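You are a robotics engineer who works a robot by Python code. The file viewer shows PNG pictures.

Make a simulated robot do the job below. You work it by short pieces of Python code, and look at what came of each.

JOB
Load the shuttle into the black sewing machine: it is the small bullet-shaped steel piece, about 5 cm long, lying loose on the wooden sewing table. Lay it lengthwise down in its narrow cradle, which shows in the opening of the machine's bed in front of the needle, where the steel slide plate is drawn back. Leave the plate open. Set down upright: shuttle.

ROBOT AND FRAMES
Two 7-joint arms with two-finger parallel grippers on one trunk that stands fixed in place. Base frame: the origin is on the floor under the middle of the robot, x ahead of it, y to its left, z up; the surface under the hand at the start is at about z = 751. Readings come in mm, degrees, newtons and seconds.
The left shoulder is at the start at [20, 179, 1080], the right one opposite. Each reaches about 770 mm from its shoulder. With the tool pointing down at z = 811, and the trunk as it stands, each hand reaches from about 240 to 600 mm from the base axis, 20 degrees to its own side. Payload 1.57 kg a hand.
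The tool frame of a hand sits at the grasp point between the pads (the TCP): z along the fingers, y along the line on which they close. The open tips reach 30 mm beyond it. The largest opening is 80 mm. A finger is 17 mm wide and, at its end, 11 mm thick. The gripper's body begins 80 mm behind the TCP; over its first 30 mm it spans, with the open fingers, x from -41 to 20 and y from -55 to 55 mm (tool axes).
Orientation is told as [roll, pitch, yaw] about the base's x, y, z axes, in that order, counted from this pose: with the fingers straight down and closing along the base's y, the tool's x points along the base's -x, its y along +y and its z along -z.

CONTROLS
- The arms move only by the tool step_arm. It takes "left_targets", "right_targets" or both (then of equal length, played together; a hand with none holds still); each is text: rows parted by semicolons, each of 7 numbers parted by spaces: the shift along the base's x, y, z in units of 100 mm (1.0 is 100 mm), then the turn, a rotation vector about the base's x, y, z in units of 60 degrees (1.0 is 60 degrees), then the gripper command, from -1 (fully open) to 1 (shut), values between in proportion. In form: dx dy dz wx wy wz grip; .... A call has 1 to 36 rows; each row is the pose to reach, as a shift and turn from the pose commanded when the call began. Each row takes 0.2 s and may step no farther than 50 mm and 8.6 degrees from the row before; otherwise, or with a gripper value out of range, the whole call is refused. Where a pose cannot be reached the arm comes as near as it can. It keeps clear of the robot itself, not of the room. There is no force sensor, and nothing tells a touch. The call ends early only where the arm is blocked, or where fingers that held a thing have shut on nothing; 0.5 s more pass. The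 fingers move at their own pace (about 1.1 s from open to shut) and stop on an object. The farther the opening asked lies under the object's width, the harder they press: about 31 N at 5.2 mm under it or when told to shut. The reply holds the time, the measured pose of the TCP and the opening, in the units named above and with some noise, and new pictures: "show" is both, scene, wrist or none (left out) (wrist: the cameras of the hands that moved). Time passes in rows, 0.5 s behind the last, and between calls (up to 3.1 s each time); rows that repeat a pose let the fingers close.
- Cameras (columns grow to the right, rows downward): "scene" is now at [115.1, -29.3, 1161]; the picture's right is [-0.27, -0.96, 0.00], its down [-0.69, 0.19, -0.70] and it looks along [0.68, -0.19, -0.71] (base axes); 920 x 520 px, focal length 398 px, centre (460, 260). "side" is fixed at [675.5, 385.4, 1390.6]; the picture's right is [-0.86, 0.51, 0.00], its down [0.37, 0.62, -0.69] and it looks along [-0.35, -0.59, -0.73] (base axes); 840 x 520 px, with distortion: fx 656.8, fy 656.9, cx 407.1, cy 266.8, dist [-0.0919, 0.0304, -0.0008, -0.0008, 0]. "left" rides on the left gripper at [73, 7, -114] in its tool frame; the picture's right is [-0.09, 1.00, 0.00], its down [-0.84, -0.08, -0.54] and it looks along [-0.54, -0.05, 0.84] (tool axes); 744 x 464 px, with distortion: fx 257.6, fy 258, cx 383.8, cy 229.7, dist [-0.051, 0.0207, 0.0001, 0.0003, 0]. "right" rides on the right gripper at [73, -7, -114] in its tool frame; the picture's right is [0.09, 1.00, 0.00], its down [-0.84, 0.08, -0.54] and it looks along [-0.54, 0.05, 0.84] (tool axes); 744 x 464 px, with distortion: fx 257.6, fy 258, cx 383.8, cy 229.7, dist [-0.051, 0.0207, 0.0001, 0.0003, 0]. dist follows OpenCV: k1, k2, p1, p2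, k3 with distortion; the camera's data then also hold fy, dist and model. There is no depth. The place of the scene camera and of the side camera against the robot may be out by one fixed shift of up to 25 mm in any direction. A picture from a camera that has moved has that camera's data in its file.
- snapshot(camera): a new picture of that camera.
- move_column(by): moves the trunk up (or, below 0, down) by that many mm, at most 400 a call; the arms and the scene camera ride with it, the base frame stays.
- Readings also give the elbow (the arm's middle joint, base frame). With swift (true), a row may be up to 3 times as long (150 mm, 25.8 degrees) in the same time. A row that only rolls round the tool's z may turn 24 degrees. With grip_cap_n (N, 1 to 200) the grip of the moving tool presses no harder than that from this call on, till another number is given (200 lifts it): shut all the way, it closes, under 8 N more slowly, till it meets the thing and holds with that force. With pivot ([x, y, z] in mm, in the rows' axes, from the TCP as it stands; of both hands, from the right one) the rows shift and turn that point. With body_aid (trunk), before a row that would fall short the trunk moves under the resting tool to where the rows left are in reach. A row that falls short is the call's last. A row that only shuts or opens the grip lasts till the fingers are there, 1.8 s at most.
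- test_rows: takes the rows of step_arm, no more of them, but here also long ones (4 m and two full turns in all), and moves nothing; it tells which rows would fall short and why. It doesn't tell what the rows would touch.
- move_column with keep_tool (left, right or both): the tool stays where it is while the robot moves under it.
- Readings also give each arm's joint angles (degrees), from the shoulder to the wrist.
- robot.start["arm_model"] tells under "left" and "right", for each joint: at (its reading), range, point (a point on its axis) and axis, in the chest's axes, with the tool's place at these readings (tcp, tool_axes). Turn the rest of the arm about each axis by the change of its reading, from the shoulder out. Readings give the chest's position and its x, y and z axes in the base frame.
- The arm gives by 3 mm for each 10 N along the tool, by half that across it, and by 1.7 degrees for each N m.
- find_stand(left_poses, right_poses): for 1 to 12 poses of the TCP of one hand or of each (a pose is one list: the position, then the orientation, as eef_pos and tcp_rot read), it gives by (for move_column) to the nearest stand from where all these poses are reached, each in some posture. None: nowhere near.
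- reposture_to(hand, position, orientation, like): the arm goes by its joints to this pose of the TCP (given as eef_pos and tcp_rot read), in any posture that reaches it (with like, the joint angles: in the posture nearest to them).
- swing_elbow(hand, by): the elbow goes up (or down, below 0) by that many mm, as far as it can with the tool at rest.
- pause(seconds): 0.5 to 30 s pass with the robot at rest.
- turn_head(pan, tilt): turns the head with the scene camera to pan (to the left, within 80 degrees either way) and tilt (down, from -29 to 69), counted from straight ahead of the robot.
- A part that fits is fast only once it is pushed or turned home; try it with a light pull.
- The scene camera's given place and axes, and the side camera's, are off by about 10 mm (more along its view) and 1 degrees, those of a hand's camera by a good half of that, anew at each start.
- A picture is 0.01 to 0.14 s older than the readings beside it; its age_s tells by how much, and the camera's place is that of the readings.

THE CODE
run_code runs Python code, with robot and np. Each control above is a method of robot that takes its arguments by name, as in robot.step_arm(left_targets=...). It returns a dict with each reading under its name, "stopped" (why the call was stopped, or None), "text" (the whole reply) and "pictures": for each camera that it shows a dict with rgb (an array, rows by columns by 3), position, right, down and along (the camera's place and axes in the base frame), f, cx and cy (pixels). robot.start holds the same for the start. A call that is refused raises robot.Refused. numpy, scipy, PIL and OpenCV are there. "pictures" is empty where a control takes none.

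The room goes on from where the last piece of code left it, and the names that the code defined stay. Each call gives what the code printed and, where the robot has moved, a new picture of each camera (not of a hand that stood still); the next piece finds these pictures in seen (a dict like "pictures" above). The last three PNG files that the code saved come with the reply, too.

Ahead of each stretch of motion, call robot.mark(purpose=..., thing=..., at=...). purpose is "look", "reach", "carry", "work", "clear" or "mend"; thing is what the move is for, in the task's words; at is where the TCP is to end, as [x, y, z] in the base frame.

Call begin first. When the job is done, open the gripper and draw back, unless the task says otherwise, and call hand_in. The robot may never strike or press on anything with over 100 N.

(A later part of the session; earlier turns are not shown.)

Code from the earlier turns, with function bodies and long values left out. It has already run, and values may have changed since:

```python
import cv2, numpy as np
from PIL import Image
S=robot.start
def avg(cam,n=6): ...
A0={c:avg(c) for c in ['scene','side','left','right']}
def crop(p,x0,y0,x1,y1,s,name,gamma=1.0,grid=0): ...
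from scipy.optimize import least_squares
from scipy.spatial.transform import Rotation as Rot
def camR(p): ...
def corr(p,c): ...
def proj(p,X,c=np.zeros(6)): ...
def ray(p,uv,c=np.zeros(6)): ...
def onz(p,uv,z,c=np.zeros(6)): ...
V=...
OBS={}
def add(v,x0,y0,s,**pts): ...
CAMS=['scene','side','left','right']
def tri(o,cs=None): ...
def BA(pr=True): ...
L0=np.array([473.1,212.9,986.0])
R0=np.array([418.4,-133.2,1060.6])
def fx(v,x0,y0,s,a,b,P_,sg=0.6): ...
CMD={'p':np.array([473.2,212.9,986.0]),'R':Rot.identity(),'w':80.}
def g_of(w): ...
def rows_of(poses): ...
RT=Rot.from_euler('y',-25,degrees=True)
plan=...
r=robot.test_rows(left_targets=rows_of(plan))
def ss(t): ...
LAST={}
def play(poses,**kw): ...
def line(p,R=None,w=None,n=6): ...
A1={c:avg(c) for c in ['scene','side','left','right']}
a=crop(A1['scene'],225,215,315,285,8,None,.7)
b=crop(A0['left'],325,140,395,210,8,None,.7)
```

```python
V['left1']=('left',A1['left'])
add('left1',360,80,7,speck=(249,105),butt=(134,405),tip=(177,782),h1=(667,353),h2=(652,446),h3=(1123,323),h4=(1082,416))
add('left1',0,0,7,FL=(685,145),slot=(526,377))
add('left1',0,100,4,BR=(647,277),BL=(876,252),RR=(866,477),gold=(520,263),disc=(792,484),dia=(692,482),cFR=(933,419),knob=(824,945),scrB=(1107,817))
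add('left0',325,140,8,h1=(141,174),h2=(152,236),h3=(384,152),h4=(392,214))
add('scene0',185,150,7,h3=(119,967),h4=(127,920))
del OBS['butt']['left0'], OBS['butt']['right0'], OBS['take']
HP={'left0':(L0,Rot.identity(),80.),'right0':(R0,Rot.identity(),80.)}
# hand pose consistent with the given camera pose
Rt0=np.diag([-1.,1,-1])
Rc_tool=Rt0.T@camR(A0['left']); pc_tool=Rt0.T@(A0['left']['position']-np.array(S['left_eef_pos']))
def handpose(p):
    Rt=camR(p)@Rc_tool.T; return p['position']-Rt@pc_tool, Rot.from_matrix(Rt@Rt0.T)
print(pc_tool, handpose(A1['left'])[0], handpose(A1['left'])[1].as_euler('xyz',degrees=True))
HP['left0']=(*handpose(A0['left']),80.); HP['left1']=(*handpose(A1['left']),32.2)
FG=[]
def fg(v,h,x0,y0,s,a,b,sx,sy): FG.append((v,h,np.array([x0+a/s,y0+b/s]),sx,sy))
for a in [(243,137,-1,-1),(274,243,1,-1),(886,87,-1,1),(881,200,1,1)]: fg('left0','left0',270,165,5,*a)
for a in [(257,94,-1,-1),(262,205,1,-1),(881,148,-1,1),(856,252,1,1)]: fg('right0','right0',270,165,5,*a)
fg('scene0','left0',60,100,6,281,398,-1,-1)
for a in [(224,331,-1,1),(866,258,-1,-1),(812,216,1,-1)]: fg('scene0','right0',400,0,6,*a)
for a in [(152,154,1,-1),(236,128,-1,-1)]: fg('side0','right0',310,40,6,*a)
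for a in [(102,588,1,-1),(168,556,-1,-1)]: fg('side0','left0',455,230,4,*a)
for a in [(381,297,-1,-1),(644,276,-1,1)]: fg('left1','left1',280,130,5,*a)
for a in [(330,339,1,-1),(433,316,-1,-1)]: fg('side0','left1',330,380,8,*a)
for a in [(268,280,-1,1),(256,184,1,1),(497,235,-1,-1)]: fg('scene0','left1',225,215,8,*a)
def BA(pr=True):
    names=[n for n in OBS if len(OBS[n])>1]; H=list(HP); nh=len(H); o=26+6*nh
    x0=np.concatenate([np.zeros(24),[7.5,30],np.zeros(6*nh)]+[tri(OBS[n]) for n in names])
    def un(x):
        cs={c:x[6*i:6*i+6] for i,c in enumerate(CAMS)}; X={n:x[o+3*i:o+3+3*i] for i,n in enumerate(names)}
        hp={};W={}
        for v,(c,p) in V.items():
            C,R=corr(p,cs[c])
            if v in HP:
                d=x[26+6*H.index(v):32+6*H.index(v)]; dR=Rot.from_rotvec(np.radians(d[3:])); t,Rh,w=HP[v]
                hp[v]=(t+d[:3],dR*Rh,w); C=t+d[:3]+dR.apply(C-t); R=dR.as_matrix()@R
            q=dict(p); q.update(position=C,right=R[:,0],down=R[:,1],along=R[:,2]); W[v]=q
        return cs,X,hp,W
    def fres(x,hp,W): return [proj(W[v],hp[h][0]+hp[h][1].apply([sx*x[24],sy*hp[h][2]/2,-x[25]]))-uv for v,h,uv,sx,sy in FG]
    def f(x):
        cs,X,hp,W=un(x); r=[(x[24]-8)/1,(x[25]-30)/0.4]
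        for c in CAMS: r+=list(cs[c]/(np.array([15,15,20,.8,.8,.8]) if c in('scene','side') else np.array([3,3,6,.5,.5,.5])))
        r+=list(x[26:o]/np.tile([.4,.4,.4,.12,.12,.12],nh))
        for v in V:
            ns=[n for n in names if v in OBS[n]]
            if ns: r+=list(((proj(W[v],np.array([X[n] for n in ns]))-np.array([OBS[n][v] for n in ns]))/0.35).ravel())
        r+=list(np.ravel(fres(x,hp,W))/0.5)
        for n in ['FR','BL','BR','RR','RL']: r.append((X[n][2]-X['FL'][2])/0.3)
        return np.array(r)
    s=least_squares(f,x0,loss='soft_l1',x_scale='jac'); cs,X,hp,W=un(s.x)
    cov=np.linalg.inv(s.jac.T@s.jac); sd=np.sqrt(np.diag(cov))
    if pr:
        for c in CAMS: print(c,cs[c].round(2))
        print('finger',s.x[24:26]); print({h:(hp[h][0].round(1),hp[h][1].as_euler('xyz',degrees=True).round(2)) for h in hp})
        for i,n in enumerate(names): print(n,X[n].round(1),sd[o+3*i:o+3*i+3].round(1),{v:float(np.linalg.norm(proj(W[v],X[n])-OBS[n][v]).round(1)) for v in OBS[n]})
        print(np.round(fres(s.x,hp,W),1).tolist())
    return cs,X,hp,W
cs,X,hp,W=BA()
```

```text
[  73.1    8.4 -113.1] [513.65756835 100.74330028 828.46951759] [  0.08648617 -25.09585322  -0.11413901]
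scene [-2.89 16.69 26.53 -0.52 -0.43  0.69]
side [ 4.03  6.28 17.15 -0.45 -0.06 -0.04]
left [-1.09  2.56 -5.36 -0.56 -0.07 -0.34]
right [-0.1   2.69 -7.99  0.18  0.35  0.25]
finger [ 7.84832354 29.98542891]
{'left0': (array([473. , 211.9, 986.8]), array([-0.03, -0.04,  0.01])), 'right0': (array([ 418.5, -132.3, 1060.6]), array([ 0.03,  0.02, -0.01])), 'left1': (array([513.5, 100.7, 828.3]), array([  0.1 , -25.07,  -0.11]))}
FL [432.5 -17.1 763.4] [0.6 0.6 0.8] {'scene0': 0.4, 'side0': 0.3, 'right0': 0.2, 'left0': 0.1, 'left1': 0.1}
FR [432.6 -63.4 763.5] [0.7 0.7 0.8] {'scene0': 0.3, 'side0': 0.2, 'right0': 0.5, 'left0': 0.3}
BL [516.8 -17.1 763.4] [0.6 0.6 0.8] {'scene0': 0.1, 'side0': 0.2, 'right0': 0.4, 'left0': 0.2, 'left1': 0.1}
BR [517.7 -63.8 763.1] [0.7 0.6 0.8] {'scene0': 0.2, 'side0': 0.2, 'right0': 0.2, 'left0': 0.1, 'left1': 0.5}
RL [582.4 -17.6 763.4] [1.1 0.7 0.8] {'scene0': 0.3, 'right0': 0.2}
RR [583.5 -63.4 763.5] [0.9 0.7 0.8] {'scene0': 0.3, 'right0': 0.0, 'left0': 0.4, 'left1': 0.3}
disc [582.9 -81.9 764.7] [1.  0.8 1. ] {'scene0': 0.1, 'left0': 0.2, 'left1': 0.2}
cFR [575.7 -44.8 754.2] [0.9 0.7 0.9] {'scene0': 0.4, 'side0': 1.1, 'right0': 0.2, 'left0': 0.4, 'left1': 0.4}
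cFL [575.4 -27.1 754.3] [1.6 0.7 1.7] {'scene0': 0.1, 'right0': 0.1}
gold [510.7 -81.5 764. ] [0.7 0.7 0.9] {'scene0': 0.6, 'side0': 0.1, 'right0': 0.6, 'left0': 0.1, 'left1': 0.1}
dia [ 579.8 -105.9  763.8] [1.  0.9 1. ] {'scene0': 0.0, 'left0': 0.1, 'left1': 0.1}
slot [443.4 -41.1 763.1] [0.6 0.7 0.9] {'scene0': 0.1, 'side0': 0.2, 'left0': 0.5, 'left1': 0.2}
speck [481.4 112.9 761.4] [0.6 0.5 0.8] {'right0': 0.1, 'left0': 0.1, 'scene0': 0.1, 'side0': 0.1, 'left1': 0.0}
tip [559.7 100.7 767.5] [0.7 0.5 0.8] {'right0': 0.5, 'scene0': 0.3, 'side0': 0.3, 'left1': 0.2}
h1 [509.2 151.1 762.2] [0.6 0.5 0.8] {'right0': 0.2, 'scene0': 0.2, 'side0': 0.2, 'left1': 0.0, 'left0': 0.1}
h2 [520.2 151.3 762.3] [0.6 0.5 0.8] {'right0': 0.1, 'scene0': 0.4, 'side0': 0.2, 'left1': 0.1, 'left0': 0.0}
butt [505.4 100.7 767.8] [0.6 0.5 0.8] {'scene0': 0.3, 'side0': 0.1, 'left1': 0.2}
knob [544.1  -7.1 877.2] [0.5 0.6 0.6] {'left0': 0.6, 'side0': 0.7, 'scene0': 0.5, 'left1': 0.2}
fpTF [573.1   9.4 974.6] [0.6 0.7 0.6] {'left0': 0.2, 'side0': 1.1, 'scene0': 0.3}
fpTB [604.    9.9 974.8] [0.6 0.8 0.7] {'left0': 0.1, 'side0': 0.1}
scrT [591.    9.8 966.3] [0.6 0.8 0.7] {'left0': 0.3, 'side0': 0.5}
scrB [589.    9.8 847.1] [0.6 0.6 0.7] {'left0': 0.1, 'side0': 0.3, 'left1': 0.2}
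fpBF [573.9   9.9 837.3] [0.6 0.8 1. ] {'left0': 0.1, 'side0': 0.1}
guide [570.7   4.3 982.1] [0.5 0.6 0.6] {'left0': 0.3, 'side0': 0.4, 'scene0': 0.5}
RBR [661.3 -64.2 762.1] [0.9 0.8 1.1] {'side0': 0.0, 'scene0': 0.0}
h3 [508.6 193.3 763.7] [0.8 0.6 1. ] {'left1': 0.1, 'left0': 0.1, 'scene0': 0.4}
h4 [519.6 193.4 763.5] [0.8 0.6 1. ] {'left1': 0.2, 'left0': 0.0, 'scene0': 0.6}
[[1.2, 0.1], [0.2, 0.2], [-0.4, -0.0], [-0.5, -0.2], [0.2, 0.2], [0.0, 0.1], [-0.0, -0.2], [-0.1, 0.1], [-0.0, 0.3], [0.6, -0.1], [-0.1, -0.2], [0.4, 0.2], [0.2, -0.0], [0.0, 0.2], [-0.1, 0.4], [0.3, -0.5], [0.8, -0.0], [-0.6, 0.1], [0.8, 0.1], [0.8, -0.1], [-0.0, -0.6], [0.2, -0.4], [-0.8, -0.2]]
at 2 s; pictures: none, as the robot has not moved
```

```python
print({k:(v['position'],v['along']) for k,v in seen.items()})
for i in range(3):
    r=robot.snapshot(camera='left'); p=r['pictures']['left']; print(r['text'],r['taken'],p['position'],p['along'],p['age_s'],np.abs(p['rgb']-A1['left']['rgb']).mean())
print(A1['right']['position'],A0['right']['position'],A1['scene']['position'],A0['scene']['position'],A1['scene']['along'],A0['scene']['along'])
def fk(j,hand='left',chest=np.array([0,0,1080.])):
    m=S['arm_model'][hand]; p=np.array(m['tcp']); R=Rot.identity()
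    for i in range(6,-1,-1):
        Q=Rot.from_rotvec(np.array(m['axis'][i])*np.radians(j[i]-m['at'][i])); o=np.array(m['point'][i]); p=o+Q.apply(p-o); R=Q*R
    return p+chest,R.as_euler('xyz',degrees=True)
print(fk(LAST['r']['left_joint angles']))
```

```text
{'scene': (array([ 115.1,  -29.3, 1161.4]), array([ 0.6757, -0.1881, -0.7128])), 'right': (array([ 346.3, -140.7, 1174.5]), array([ 0.5399,  0.0499, -0.8403])), 'left': (array([399.5, 109.2, 899.9]), array([ 0.8451, -0.0507, -0.5321])), 'side': (array([ 675.5,  385.4, 1390.6]), array([-0.3503, -0.5926, -0.7254]))}
taken  [399.5 109.2 899.9] [ 0.8451 -0.0507 -0.5321] 0.108 1.0808097925163762
taken  [399.5 109.2 899.9] [ 0.8451 -0.0507 -0.5321] 0.108 5.607053908921435
taken  [399.5 109.2 899.9] [ 0.8451 -0.0507 -0.5321] 0.108 8.106369635242862
[ 346.3 -140.7 1174.5] [ 346.3 -140.7 1174.5] [ 115.1  -29.3 1161.4] [ 115.1  -29.3 1161. ] [ 0.6757 -0.1881 -0.7128] [ 0.6757 -0.1881 -0.7128]
(array([513.87509154, 100.39893757, 825.00916581]), array([  0.10741029, -24.99130378,  -0.11852761]))
at 2 s; pictures: none, as the robot has not moved
```

```python
r=robot.pause(seconds=0.5); print(r['text'])
p=robot.snapshot(camera='left')['pictures']['left']; print(p['position'],p['along'],handpose(p)[0])
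g=lambda a:cv2.cvtColor(np.asarray(a,np.float32),cv2.COLOR_RGB2GRAY)
print(cv2.phaseCorrelate(g(A1['left']['rgb'])[50:178,280:536],g(p['rgb'])[50:178,280:536]))
print(fk(r['left_joint angles']))
```

```text
clock: 3.0
left_eef_pos: [513.3, 100.7, 826.2]
left_tcp_rot: [0.2, -25.0, -0.1]
left_grip_width: 32.4
left_joint angles: [73.1, 34.2, -79.2, 95.8, 54.4, -80.2, 61.3]
left_elbow: [266.5, 318.7, 1010.7]
right_eef_pos: [418.5, -133.0, 1060.7]
right_tcp_rot: [0.1, 0.1, -0.1]
right_grip_width: 80.1
right_joint angles: [104.2, 34.5, -73.0, 87.6, 101.8, -115.1, 57.5]
right_elbow: [265.1, -321.2, 1150.5]
trunk travel left (down, up): [-133.0, 437.0]
chest position: [0.5, 1.2, 1080.2]
chest axes: [[1.0, 0.0, 0.0], [0.0, 1.0, 0.0], [0.0, 0.0, 1.0]]
head pan, tilt: [-15.6, 45.5]
[399.5 109.4 900. ] [ 0.8446 -0.0511 -0.5328] [513.5909046  100.89468716 828.46885196]
((0.2946273382080449, 0.20340391023273696), 0.9702643057098612)
(array([514.00585617, 101.35318068, 824.96940741]), array([  0.18611136, -24.99097033,  -0.1467346 ]))
at 3 s; pictures: scene, side
```

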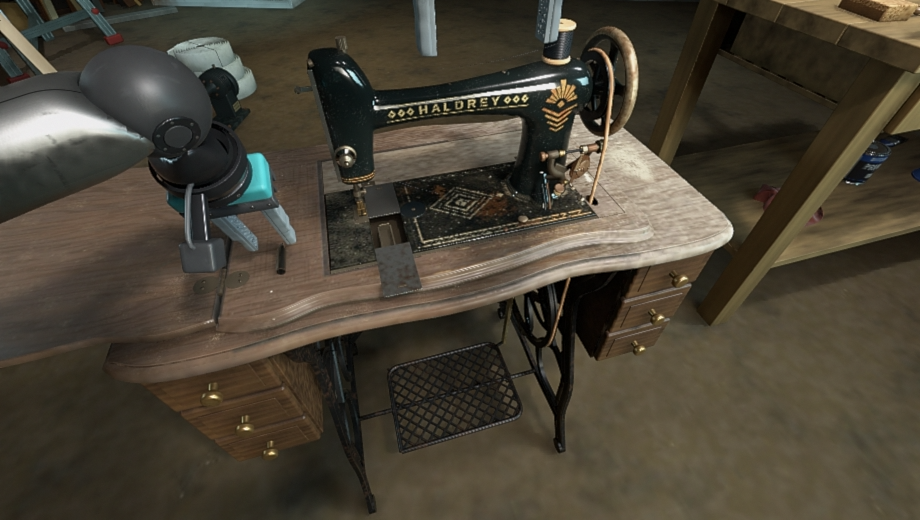

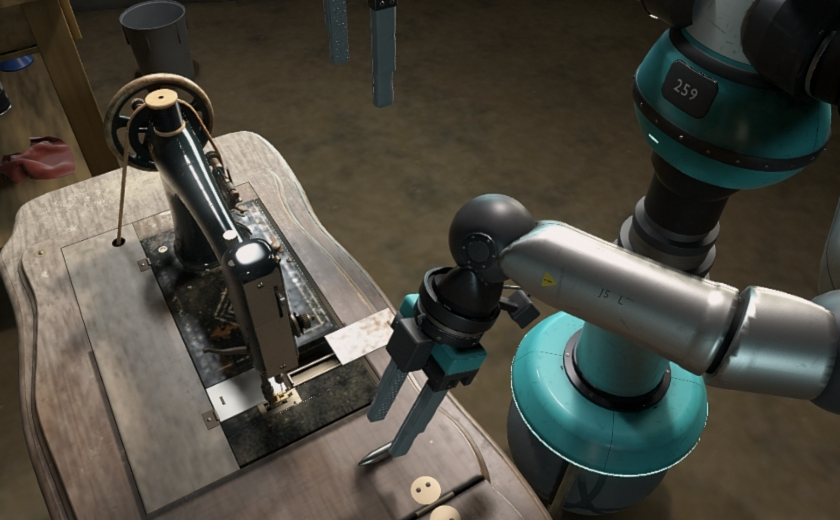

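```python
robot.mark(purpose='reach',thing='shuttle',at=[521.5,101.2,791.7])
play(line([521.5,101.2,791.7],RT,26,5))
A2={c:avg(c) for c in ['scene','side','left']}
print(handpose(A2['left'])[0])
crop(A2['left'],320,110,460,260,8,'a.png',0.7)
crop(A2['side'],345,410,445,500,10,'b.png',0.7)
crop(A2['scene'],240,225,320,300,12,'c.png',0.7)
```

```text
clock: 4.4
left_eef_pos: [520.7, 101.1, 791.5]
left_tcp_rot: [0.2, -25.0, -0.1]
left_grip_width: 26.4
left_joint angles: [69.8, 32.8, -80.3, 91.6, 51.5, -76.0, 60.4]
left_elbow: [268.6, 310.8, 994.6]
right_eef_pos: [418.5, -133.0, 1060.8]
right_tcp_rot: [0.1, 0.1, -0.1]
right_grip_width: 80.1
right_joint angles: [104.2, 34.5, -73.0, 87.6, 101.8, -115.1, 57.5]
right_elbow: [265.1, -321.2, 1150.5]
left joints allow a turn about the tool's z of: [250.0, -170.0]
trunk travel left (down, up): [-133.0, 437.0]
chest position: [0.5, 1.2, 1080.2]
chest axes: [[1.0, 0.0, 0.0], [0.0, 1.0, 0.0], [0.0, 0.0, 1.0]]
head pan, tilt: [-15.6, 45.5]
[520.67883578 100.72959281 793.88628308]
at 4 s; pictures: scene, left, side, a.png, b.png, c.png
```

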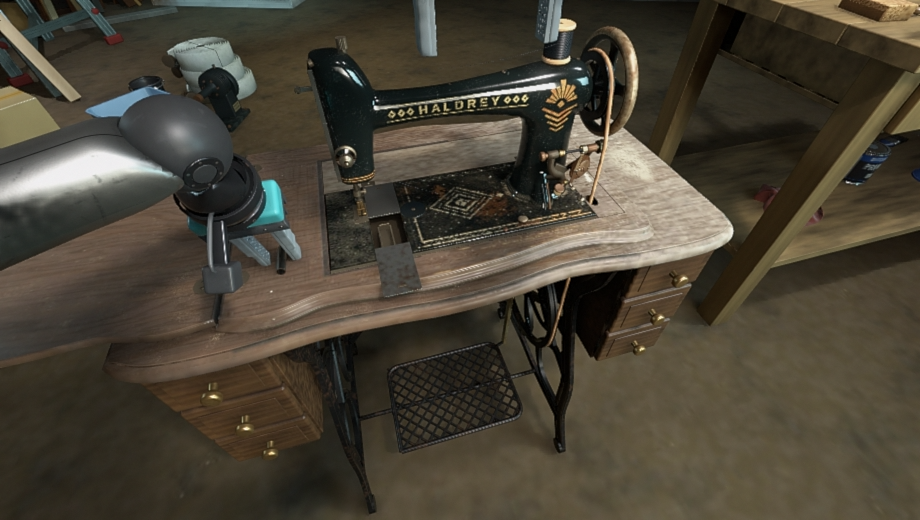

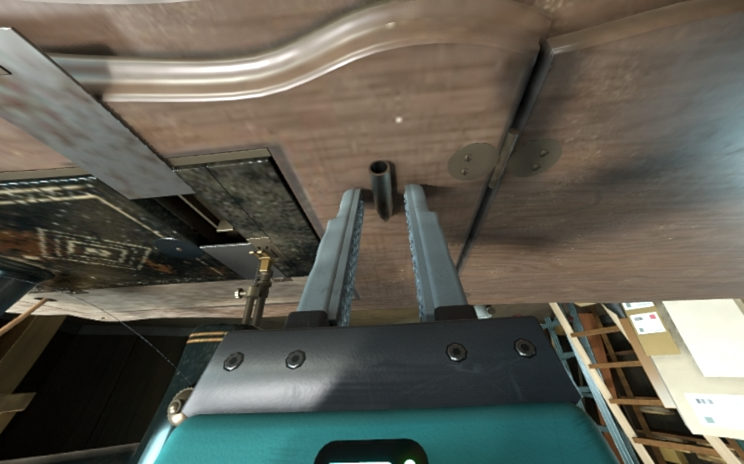

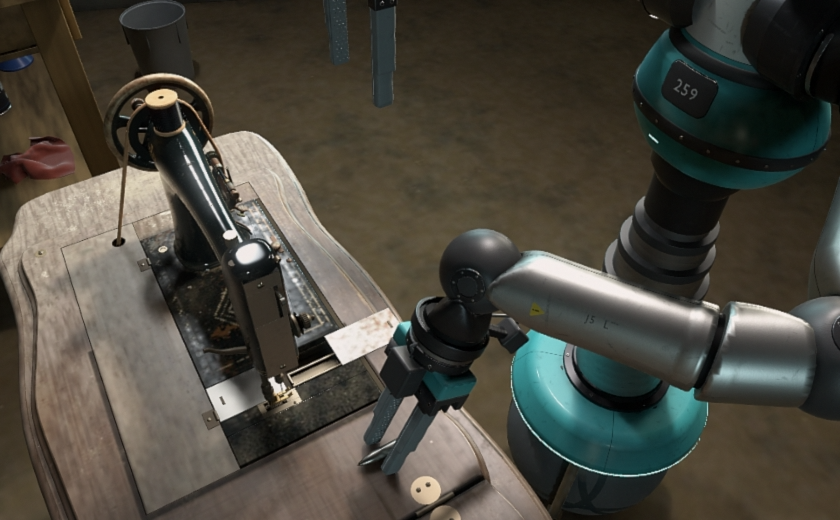

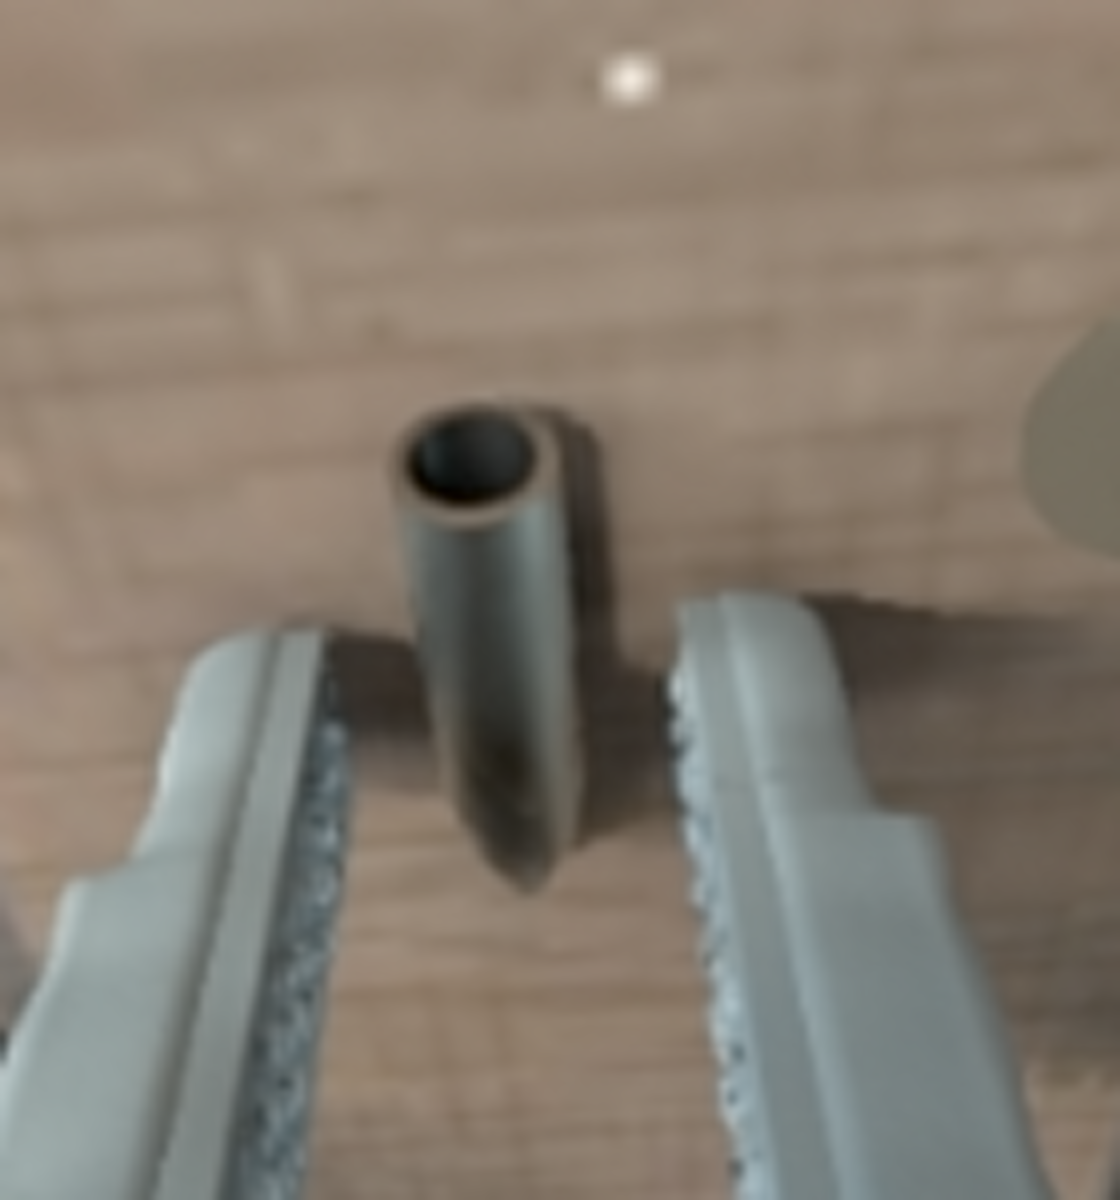

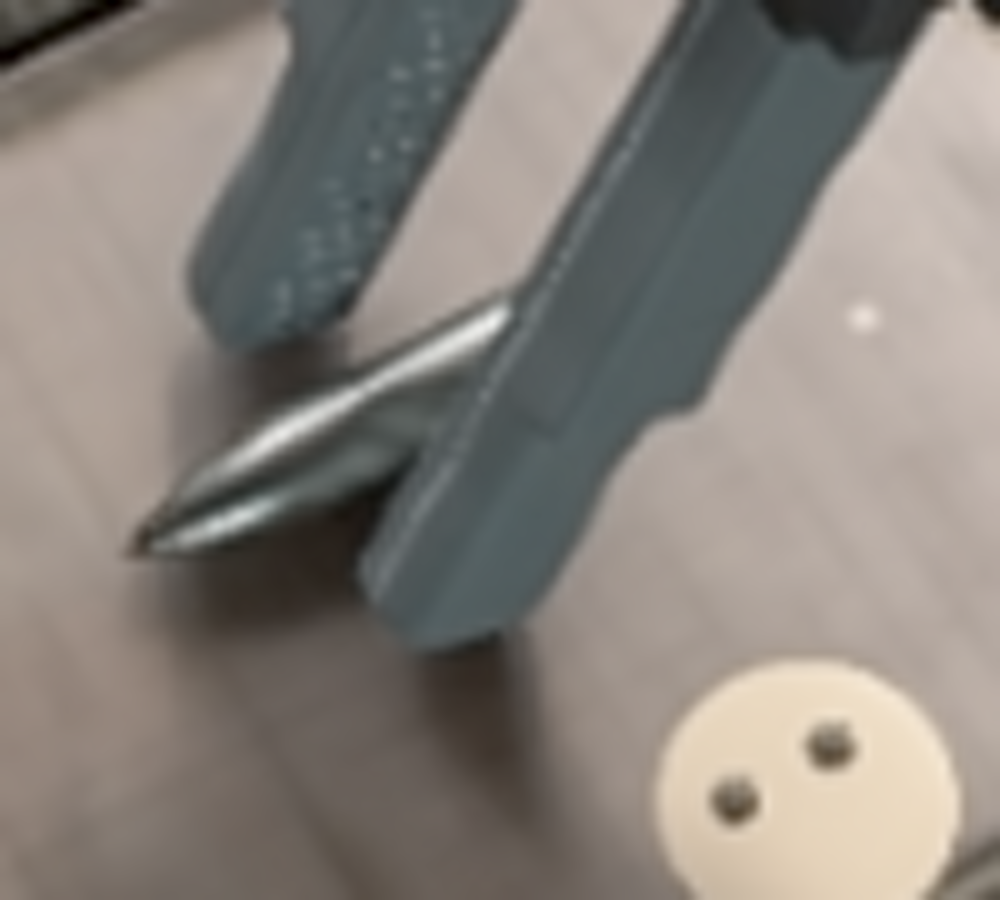

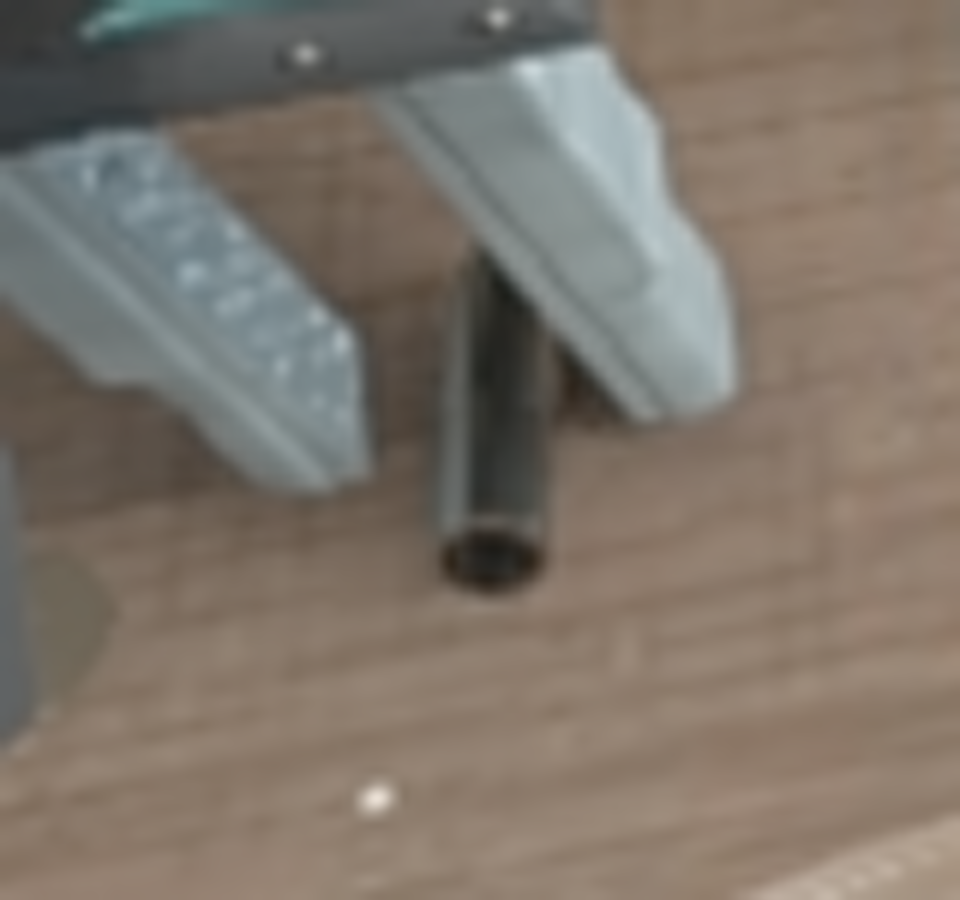

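```python
V['left2']=('left',A2['left']); HP['left2']=(*handpose(A2['left']),26.3)
add('left2',320,110,8,speck=(631,78),butt=(472,458),tip=(529,893))
for a in [(326,631,-1,-1),(677,603,-1,1)]: fg('left2','left2',320,110,8,*a)
for a in [(230,352,1,-1),(343,322,-1,-1)]: fg('side0','left2',345,410,10,*a)
for a in [(374,474,-1,1),(358,335,1,1),(634,422,-1,-1)]: fg('scene0','left2',240,225,12,*a)
cs,X,hp,W=BA(False)
for n in ['speck','butt','tip','BL','BR','cFR','cFL']: print(n,X[n].round(1))
t,R,w=hp['left2']; print(t,t+R.apply([-7.8,0,-30]))
crop(A2['left'],110,175,290,275,7,'a.png',0.55)
```

```text
speck [481.  112.8 761.5]
butt [505.  100.6 767.8]
tip [559.3 100.5 767.5]
BL [516.3 -17.1 763.6]
BR [517.2 -63.7 763.2]
cFR [575.2 -44.8 754.2]
cFL [574.9 -27.1 754.4]
[520.93562858 100.77434266 793.94772273] [526.52438298 100.81659807 763.4583141 ]
at 4 s; pictures: a.png
```

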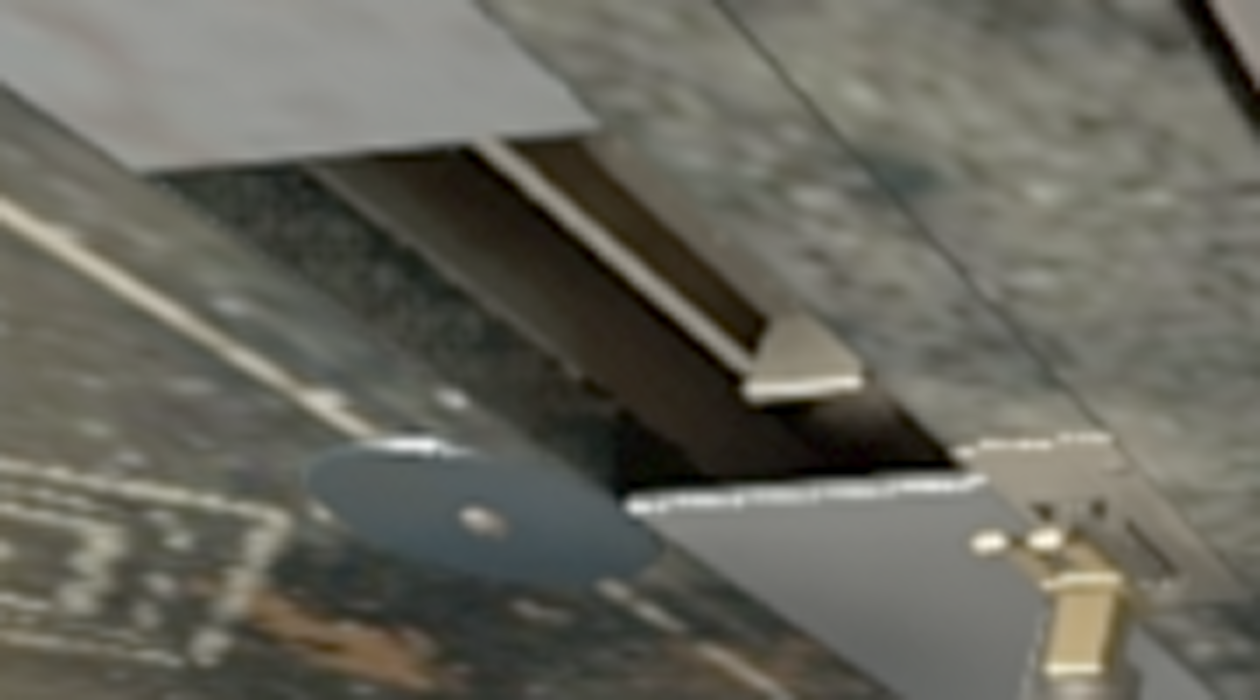

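```python
r=play([(CMD['p'].copy(),RT,0)],grip_cap_n=15)
A3={c:avg(c,3) for c in ['side','left']}
crop(A3['left'],320,110,460,260,7,'a.png',0.7)
crop(A3['side'],345,410,445,500,9,'b.png',0.7)
def triW(o):
    A=np.zeros((3,3));b=np.zeros(3)
    for v,uv in o.items():
        C,d=ray(W[v],uv); M=np.eye(3)-np.outer(d,d);A+=M;b+=M@C
    return np.linalg.solve(A,b)
print('thumbscrew',triW({'left1':(1008/4,100+634/4),'scene0':(350+120/8,175+128/8),'left2':(238,294.5)}))
print('toe',triW({'left1':(1057/4,100+491/4),'scene0':(350+118/8,175+311/8),'left2':(110+988/7,175+541/7)}))
for n,uv in dict(rimInner=(752,378),rimOuter=(748,402),rimNearOut=(470,146),rimNearIn=(503,141)).items(): print(n,onz(W['left2'],(110+uv[0]/7,175+uv[1]/7),754.2))
for z in (746,747,748,749): print(onz(W['left2'],(110+772/7,175+320/7),z))
```

```text
clock: 5.9
left_eef_pos: [522.3, 101.9, 791.0]
left_tcp_rot: [0.1, -25.0, 0.0]
left_grip_width: 11.9
left_joint angles: [69.8, 32.7, -80.3, 91.4, 51.5, -76.0, 60.3]
left_elbow: [268.6, 310.8, 994.6]
right_eef_pos: [418.5, -133.0, 1060.7]
right_tcp_rot: [0.1, 0.1, -0.1]
right_grip_width: 80.1
right_joint angles: [104.2, 34.5, -73.0, 87.6, 101.8, -115.1, 57.5]
right_elbow: [265.1, -321.2, 1150.5]
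left joints allow a turn about the tool's z of: [250.0, -170.0]
trunk travel left (down, up): [-133.0, 437.0]
chest position: [0.5, 1.2, 1080.2]
chest axes: [[1.0, 0.0, 0.0], [0.0, 1.0, 0.0], [0.0, 0.0, 1.0]]
head pan, tilt: [-15.6, 45.5]
thumbscrew [588.98721254 -20.06512171 805.38262014]
toe [581.87055028 -12.82123406 772.73018103]
rimInner [571.24570631 -41.34301256 754.2       ]
rimOuter [576.26653038 -45.21686628 754.2       ]
rimNearOut [527.4374414  -42.10839996 754.2       ]
rimNearIn [527.16168503 -38.34691662 754.2       ]
[571.07468025 -41.29799248 746.        ]
[569.7351429 -40.0991342 747.       ]
[568.39560556 -38.90027593 748.        ]
[567.05606821 -37.70141765 749.        ]
at 6 s; pictures: scene, left, side, a.png, b.png
```

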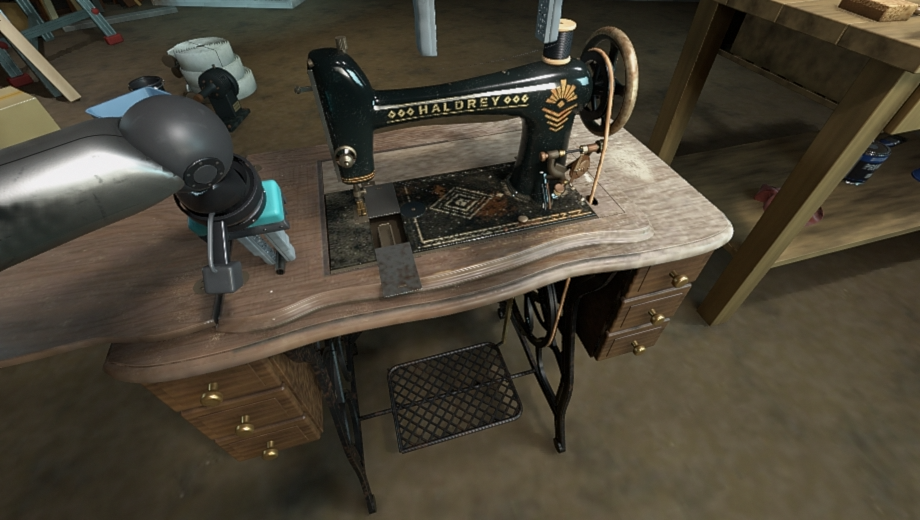

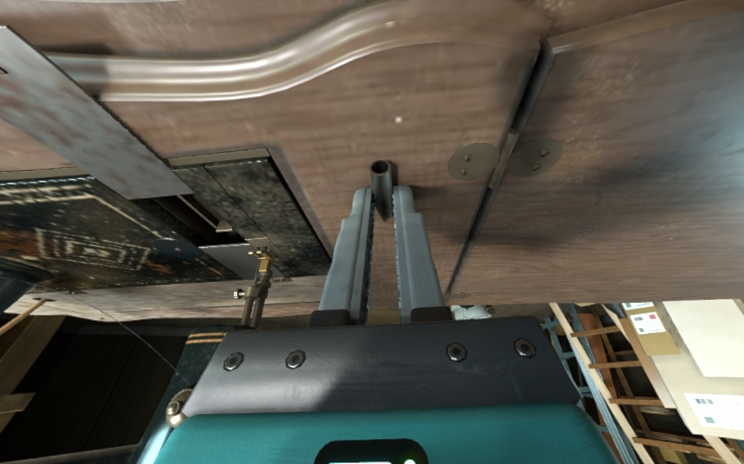

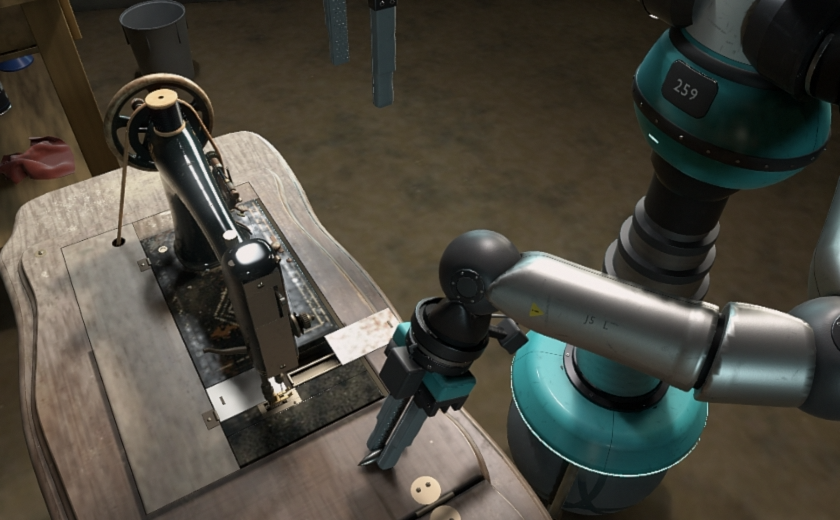

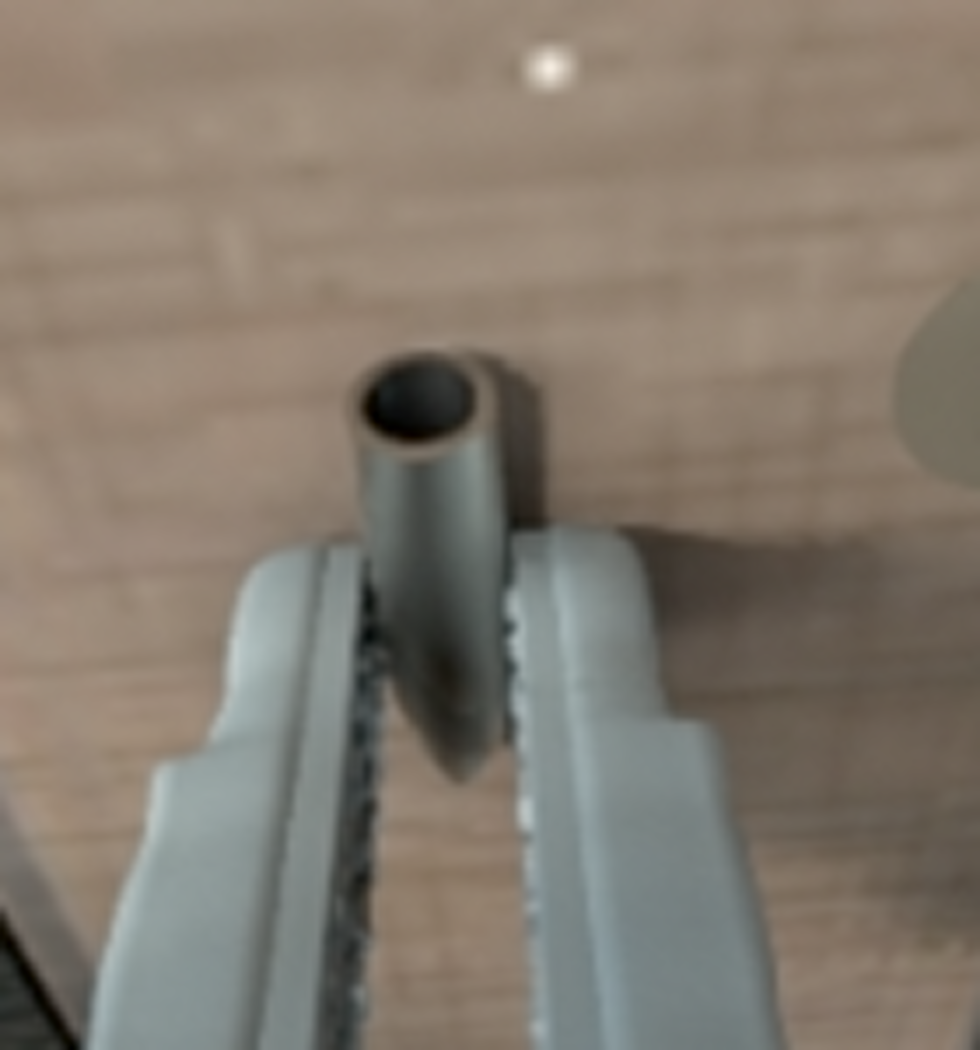

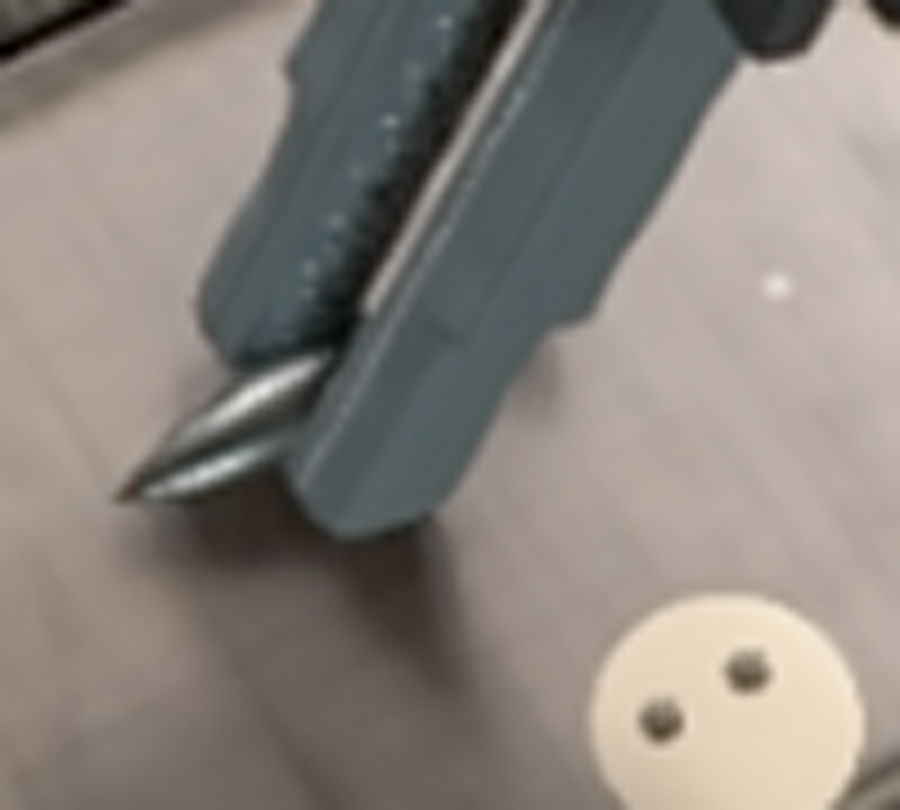

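```python
def rect(p,z,x0=500,x1=595,y0=-72,y1=-8,s=8,gamma=.6,grid=True):
    xs=np.arange(x1,x0,-1/s); ys=np.arange(y1,y0,-1/s)
    YY,XX=np.meshgrid(ys,xs); uv=proj(p,np.stack([XX.ravel(),YY.ravel(),np.full(XX.size,z)],1))-0.5
    a=cv2.remap(255*(np.asarray(p['rgb'],np.float32)/255)**gamma,uv[:,0].reshape(XX.shape).astype(np.float32),uv[:,1].reshape(XX.shape).astype(np.float32),cv2.INTER_CUBIC)
    a=np.clip(a,0,255).astype(np.uint8).copy()
    if grid:
        for x in range(510,x1,10):
            cv2.putText(a,str(x),(0,int((x1-x)*s)),0,.4,(255,255,0))
            for y in range(-70,y1,10): cv2.circle(a,(int((y1-y)*s),int((x1-x)*s)),1,(255,0,0),-1)
        for y in range(-70,y1,10): cv2.putText(a,str(y),(int((y1-y)*s)-12,10),0,.4,(255,255,0))
    return a
Image.fromarray(np.hstack([rect(W[v],754.2) for v in ['right0','scene0','side0']])).save('a.png')
Image.fromarray(np.hstack([rect(W[v],754.2) for v in ['left0','left1','left2']])).save('b.png')
Image.fromarray(np.hstack([rect(W[v],763.4) for v in ['right0','side0','left1']])).save('c.png')
```

```text
at 6 s; pictures: a.png, b.png, c.png
```

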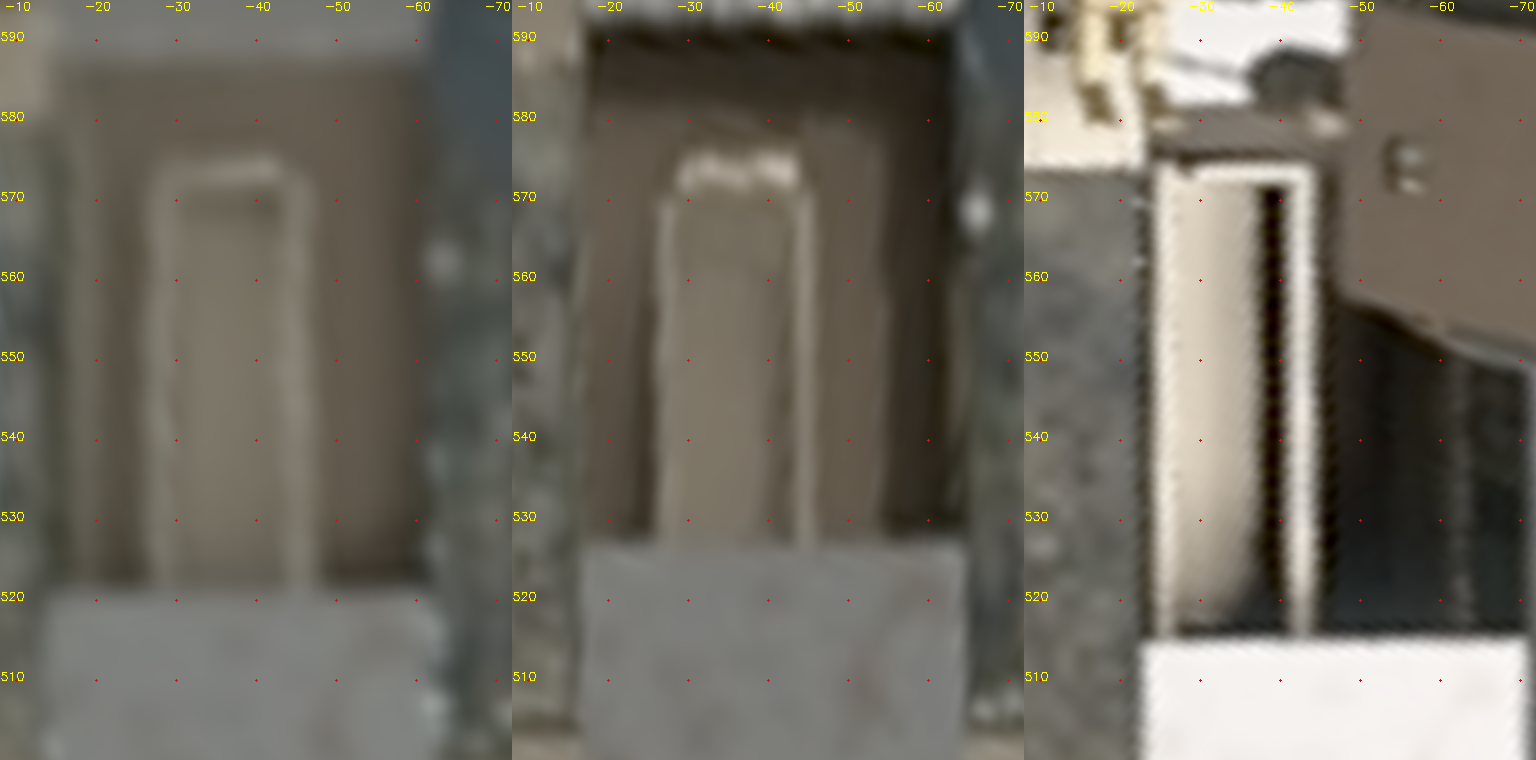

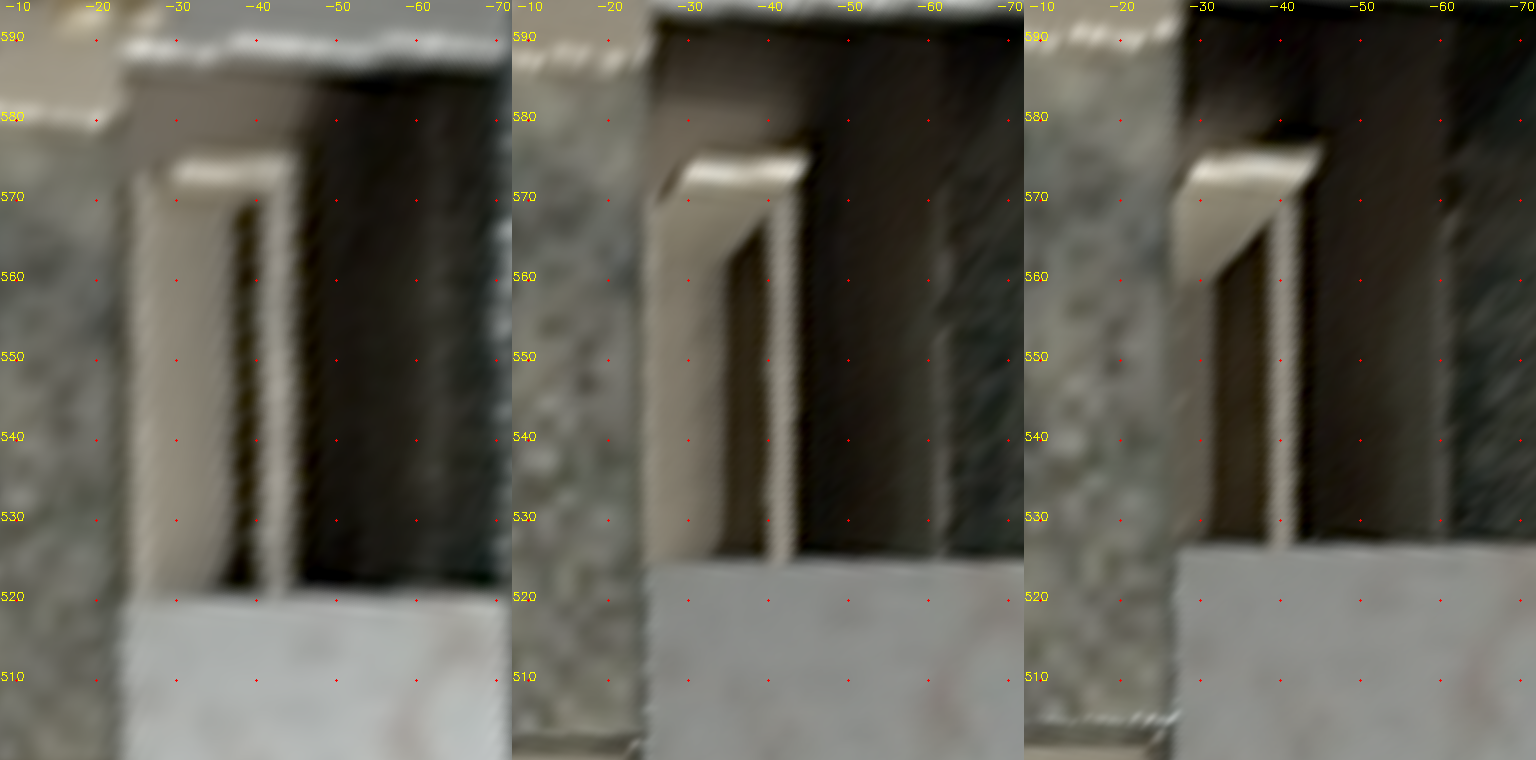

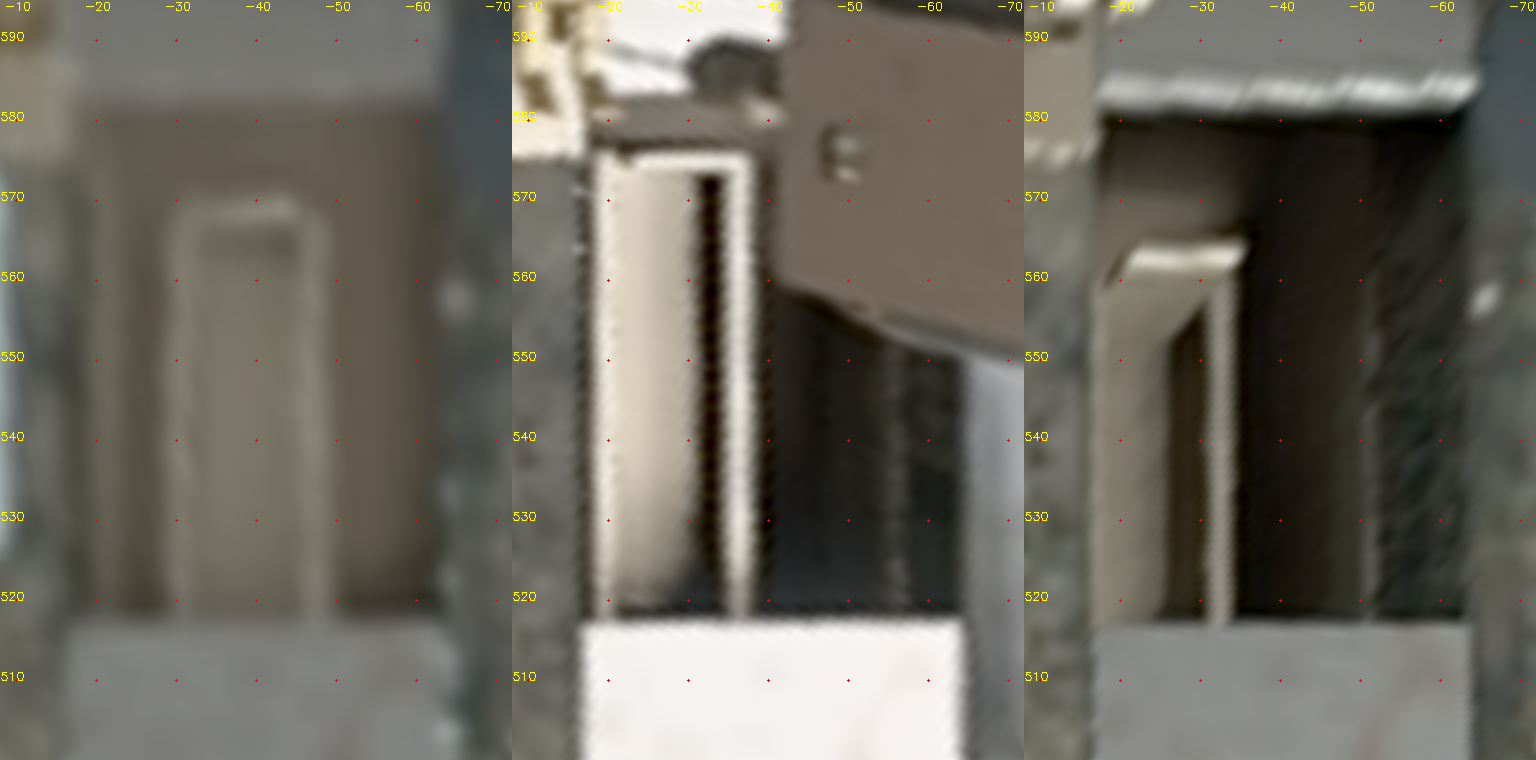

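```python
t2,R2,_=hp['left2']
G_h=R2.inv().apply(np.array([530,100.7,767.7])-t2); butt_h=R2.inv().apply(X['butt']-t2); tip_h=R2.inv().apply(X['tip']-t2)
OFF=CMD['p']-t2; print(G_h,butt_h,tip_h,OFF)
def poseG(G,pitch,w=0):
    R=Rot.from_euler('y',pitch,degrees=True); return (np.array(G)-R.apply(G_h)+OFF,R,w)
B=np.array([[530,100.7,767.7],[528,100.7,800],[526,30,795],[538,-36,796],[544.8,-36,778]])
from math import comb
def bez(B,t): n=len(B)-1; return sum(comb(n,i)*t**i*(1-t)**(n-i)*B[i] for i in range(n+1))
n=14; poses=[poseG(bez(B,ss(i/n)),-25-6*ss(max(0,(i-2)/(n-2)))) for i in range(1,n+1)]
print(np.round([p[0] for p in poses],1))
tr=robot.test_rows(left_targets=rows_of(poses)); print(tr['text'])
assert 'every row' in tr['text']
robot.mark(purpose='carry',thing='shuttle',at=[float(v) for v in poseG([541.5,-36,755.6],-27)[0].round(1)])
play(poses)
A4={c:avg(c) for c in ['scene','side','left','right']}
print(handpose(A4['left'])[0])
crop(A4['left'],305,120,465,270,8,'a.png',0.6)
crop(A4['side'],260,295,400,415,9,'b.png',0.6)
crop(A4['scene'],350,195,440,285,12,'c.png',0.6)
```

```text
[ -2.85881297  -0.10538076 -27.62114023] [-25.4590333   -0.19854062 -17.00697978] [ 23.61838565  -0.22926433 -40.1497708 ] [ 0.56437142  0.42565734 -2.24772273]
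[[521.4 101.1 793.5]
 [521.  100.  798.2]
 [520.6  95.8 804.1]
 [520.1  86.9 809.7]
 [519.9  72.5 814. ]
 [520.2  53.6 816.5]
 [521.4  32.  817.3]
 [523.3  10.6 816.6]
 [525.7  -8.  814.6]
 [528.2 -21.8 811.7]
 [530.5 -30.4 808.2]
 [532.2 -34.3 804.6]
 [533.2 -35.4 802. ]
 [533.6 -35.5 800.9]]
every row is in reach
clock: 9.2
left_eef_pos: [534.2, -35.8, 800.6]
left_tcp_rot: [-0.1, -30.8, 0.1]
left_grip_width: 0.0
left_joint angles: [71.6, 10.0, -83.2, 78.4, 42.8, -78.4, 70.5]
left_elbow: [297.8, 202.0, 992.3]
right_eef_pos: [418.6, -133.0, 1060.8]
right_tcp_rot: [0.1, 0.1, 0.0]
right_grip_width: 80.1
right_joint angles: [104.3, 34.4, -73.0, 87.6, 101.8, -115.2, 57.5]
right_elbow: [265.9, -320.4, 1149.7]
left joints allow a turn about the tool's z of: [260.0, -140.0]
trunk travel left (down, up): [-133.0, 437.0]
chest position: [0.5, 1.1, 1079.7]
chest axes: [[1.0, 0.0, 0.0], [0.0, 1.0, 0.0001], [0.0, -0.0001, 1.0]]
head pan, tilt: [-15.6, 45.5]
stopped in row 14 (left hand): the held thing left the tool; the commanded pose is now the measured one
[532.28824864 -34.77039085 803.54999416]
at 9 s; pictures: scene, left, side, a.png, b.png, c.png
```

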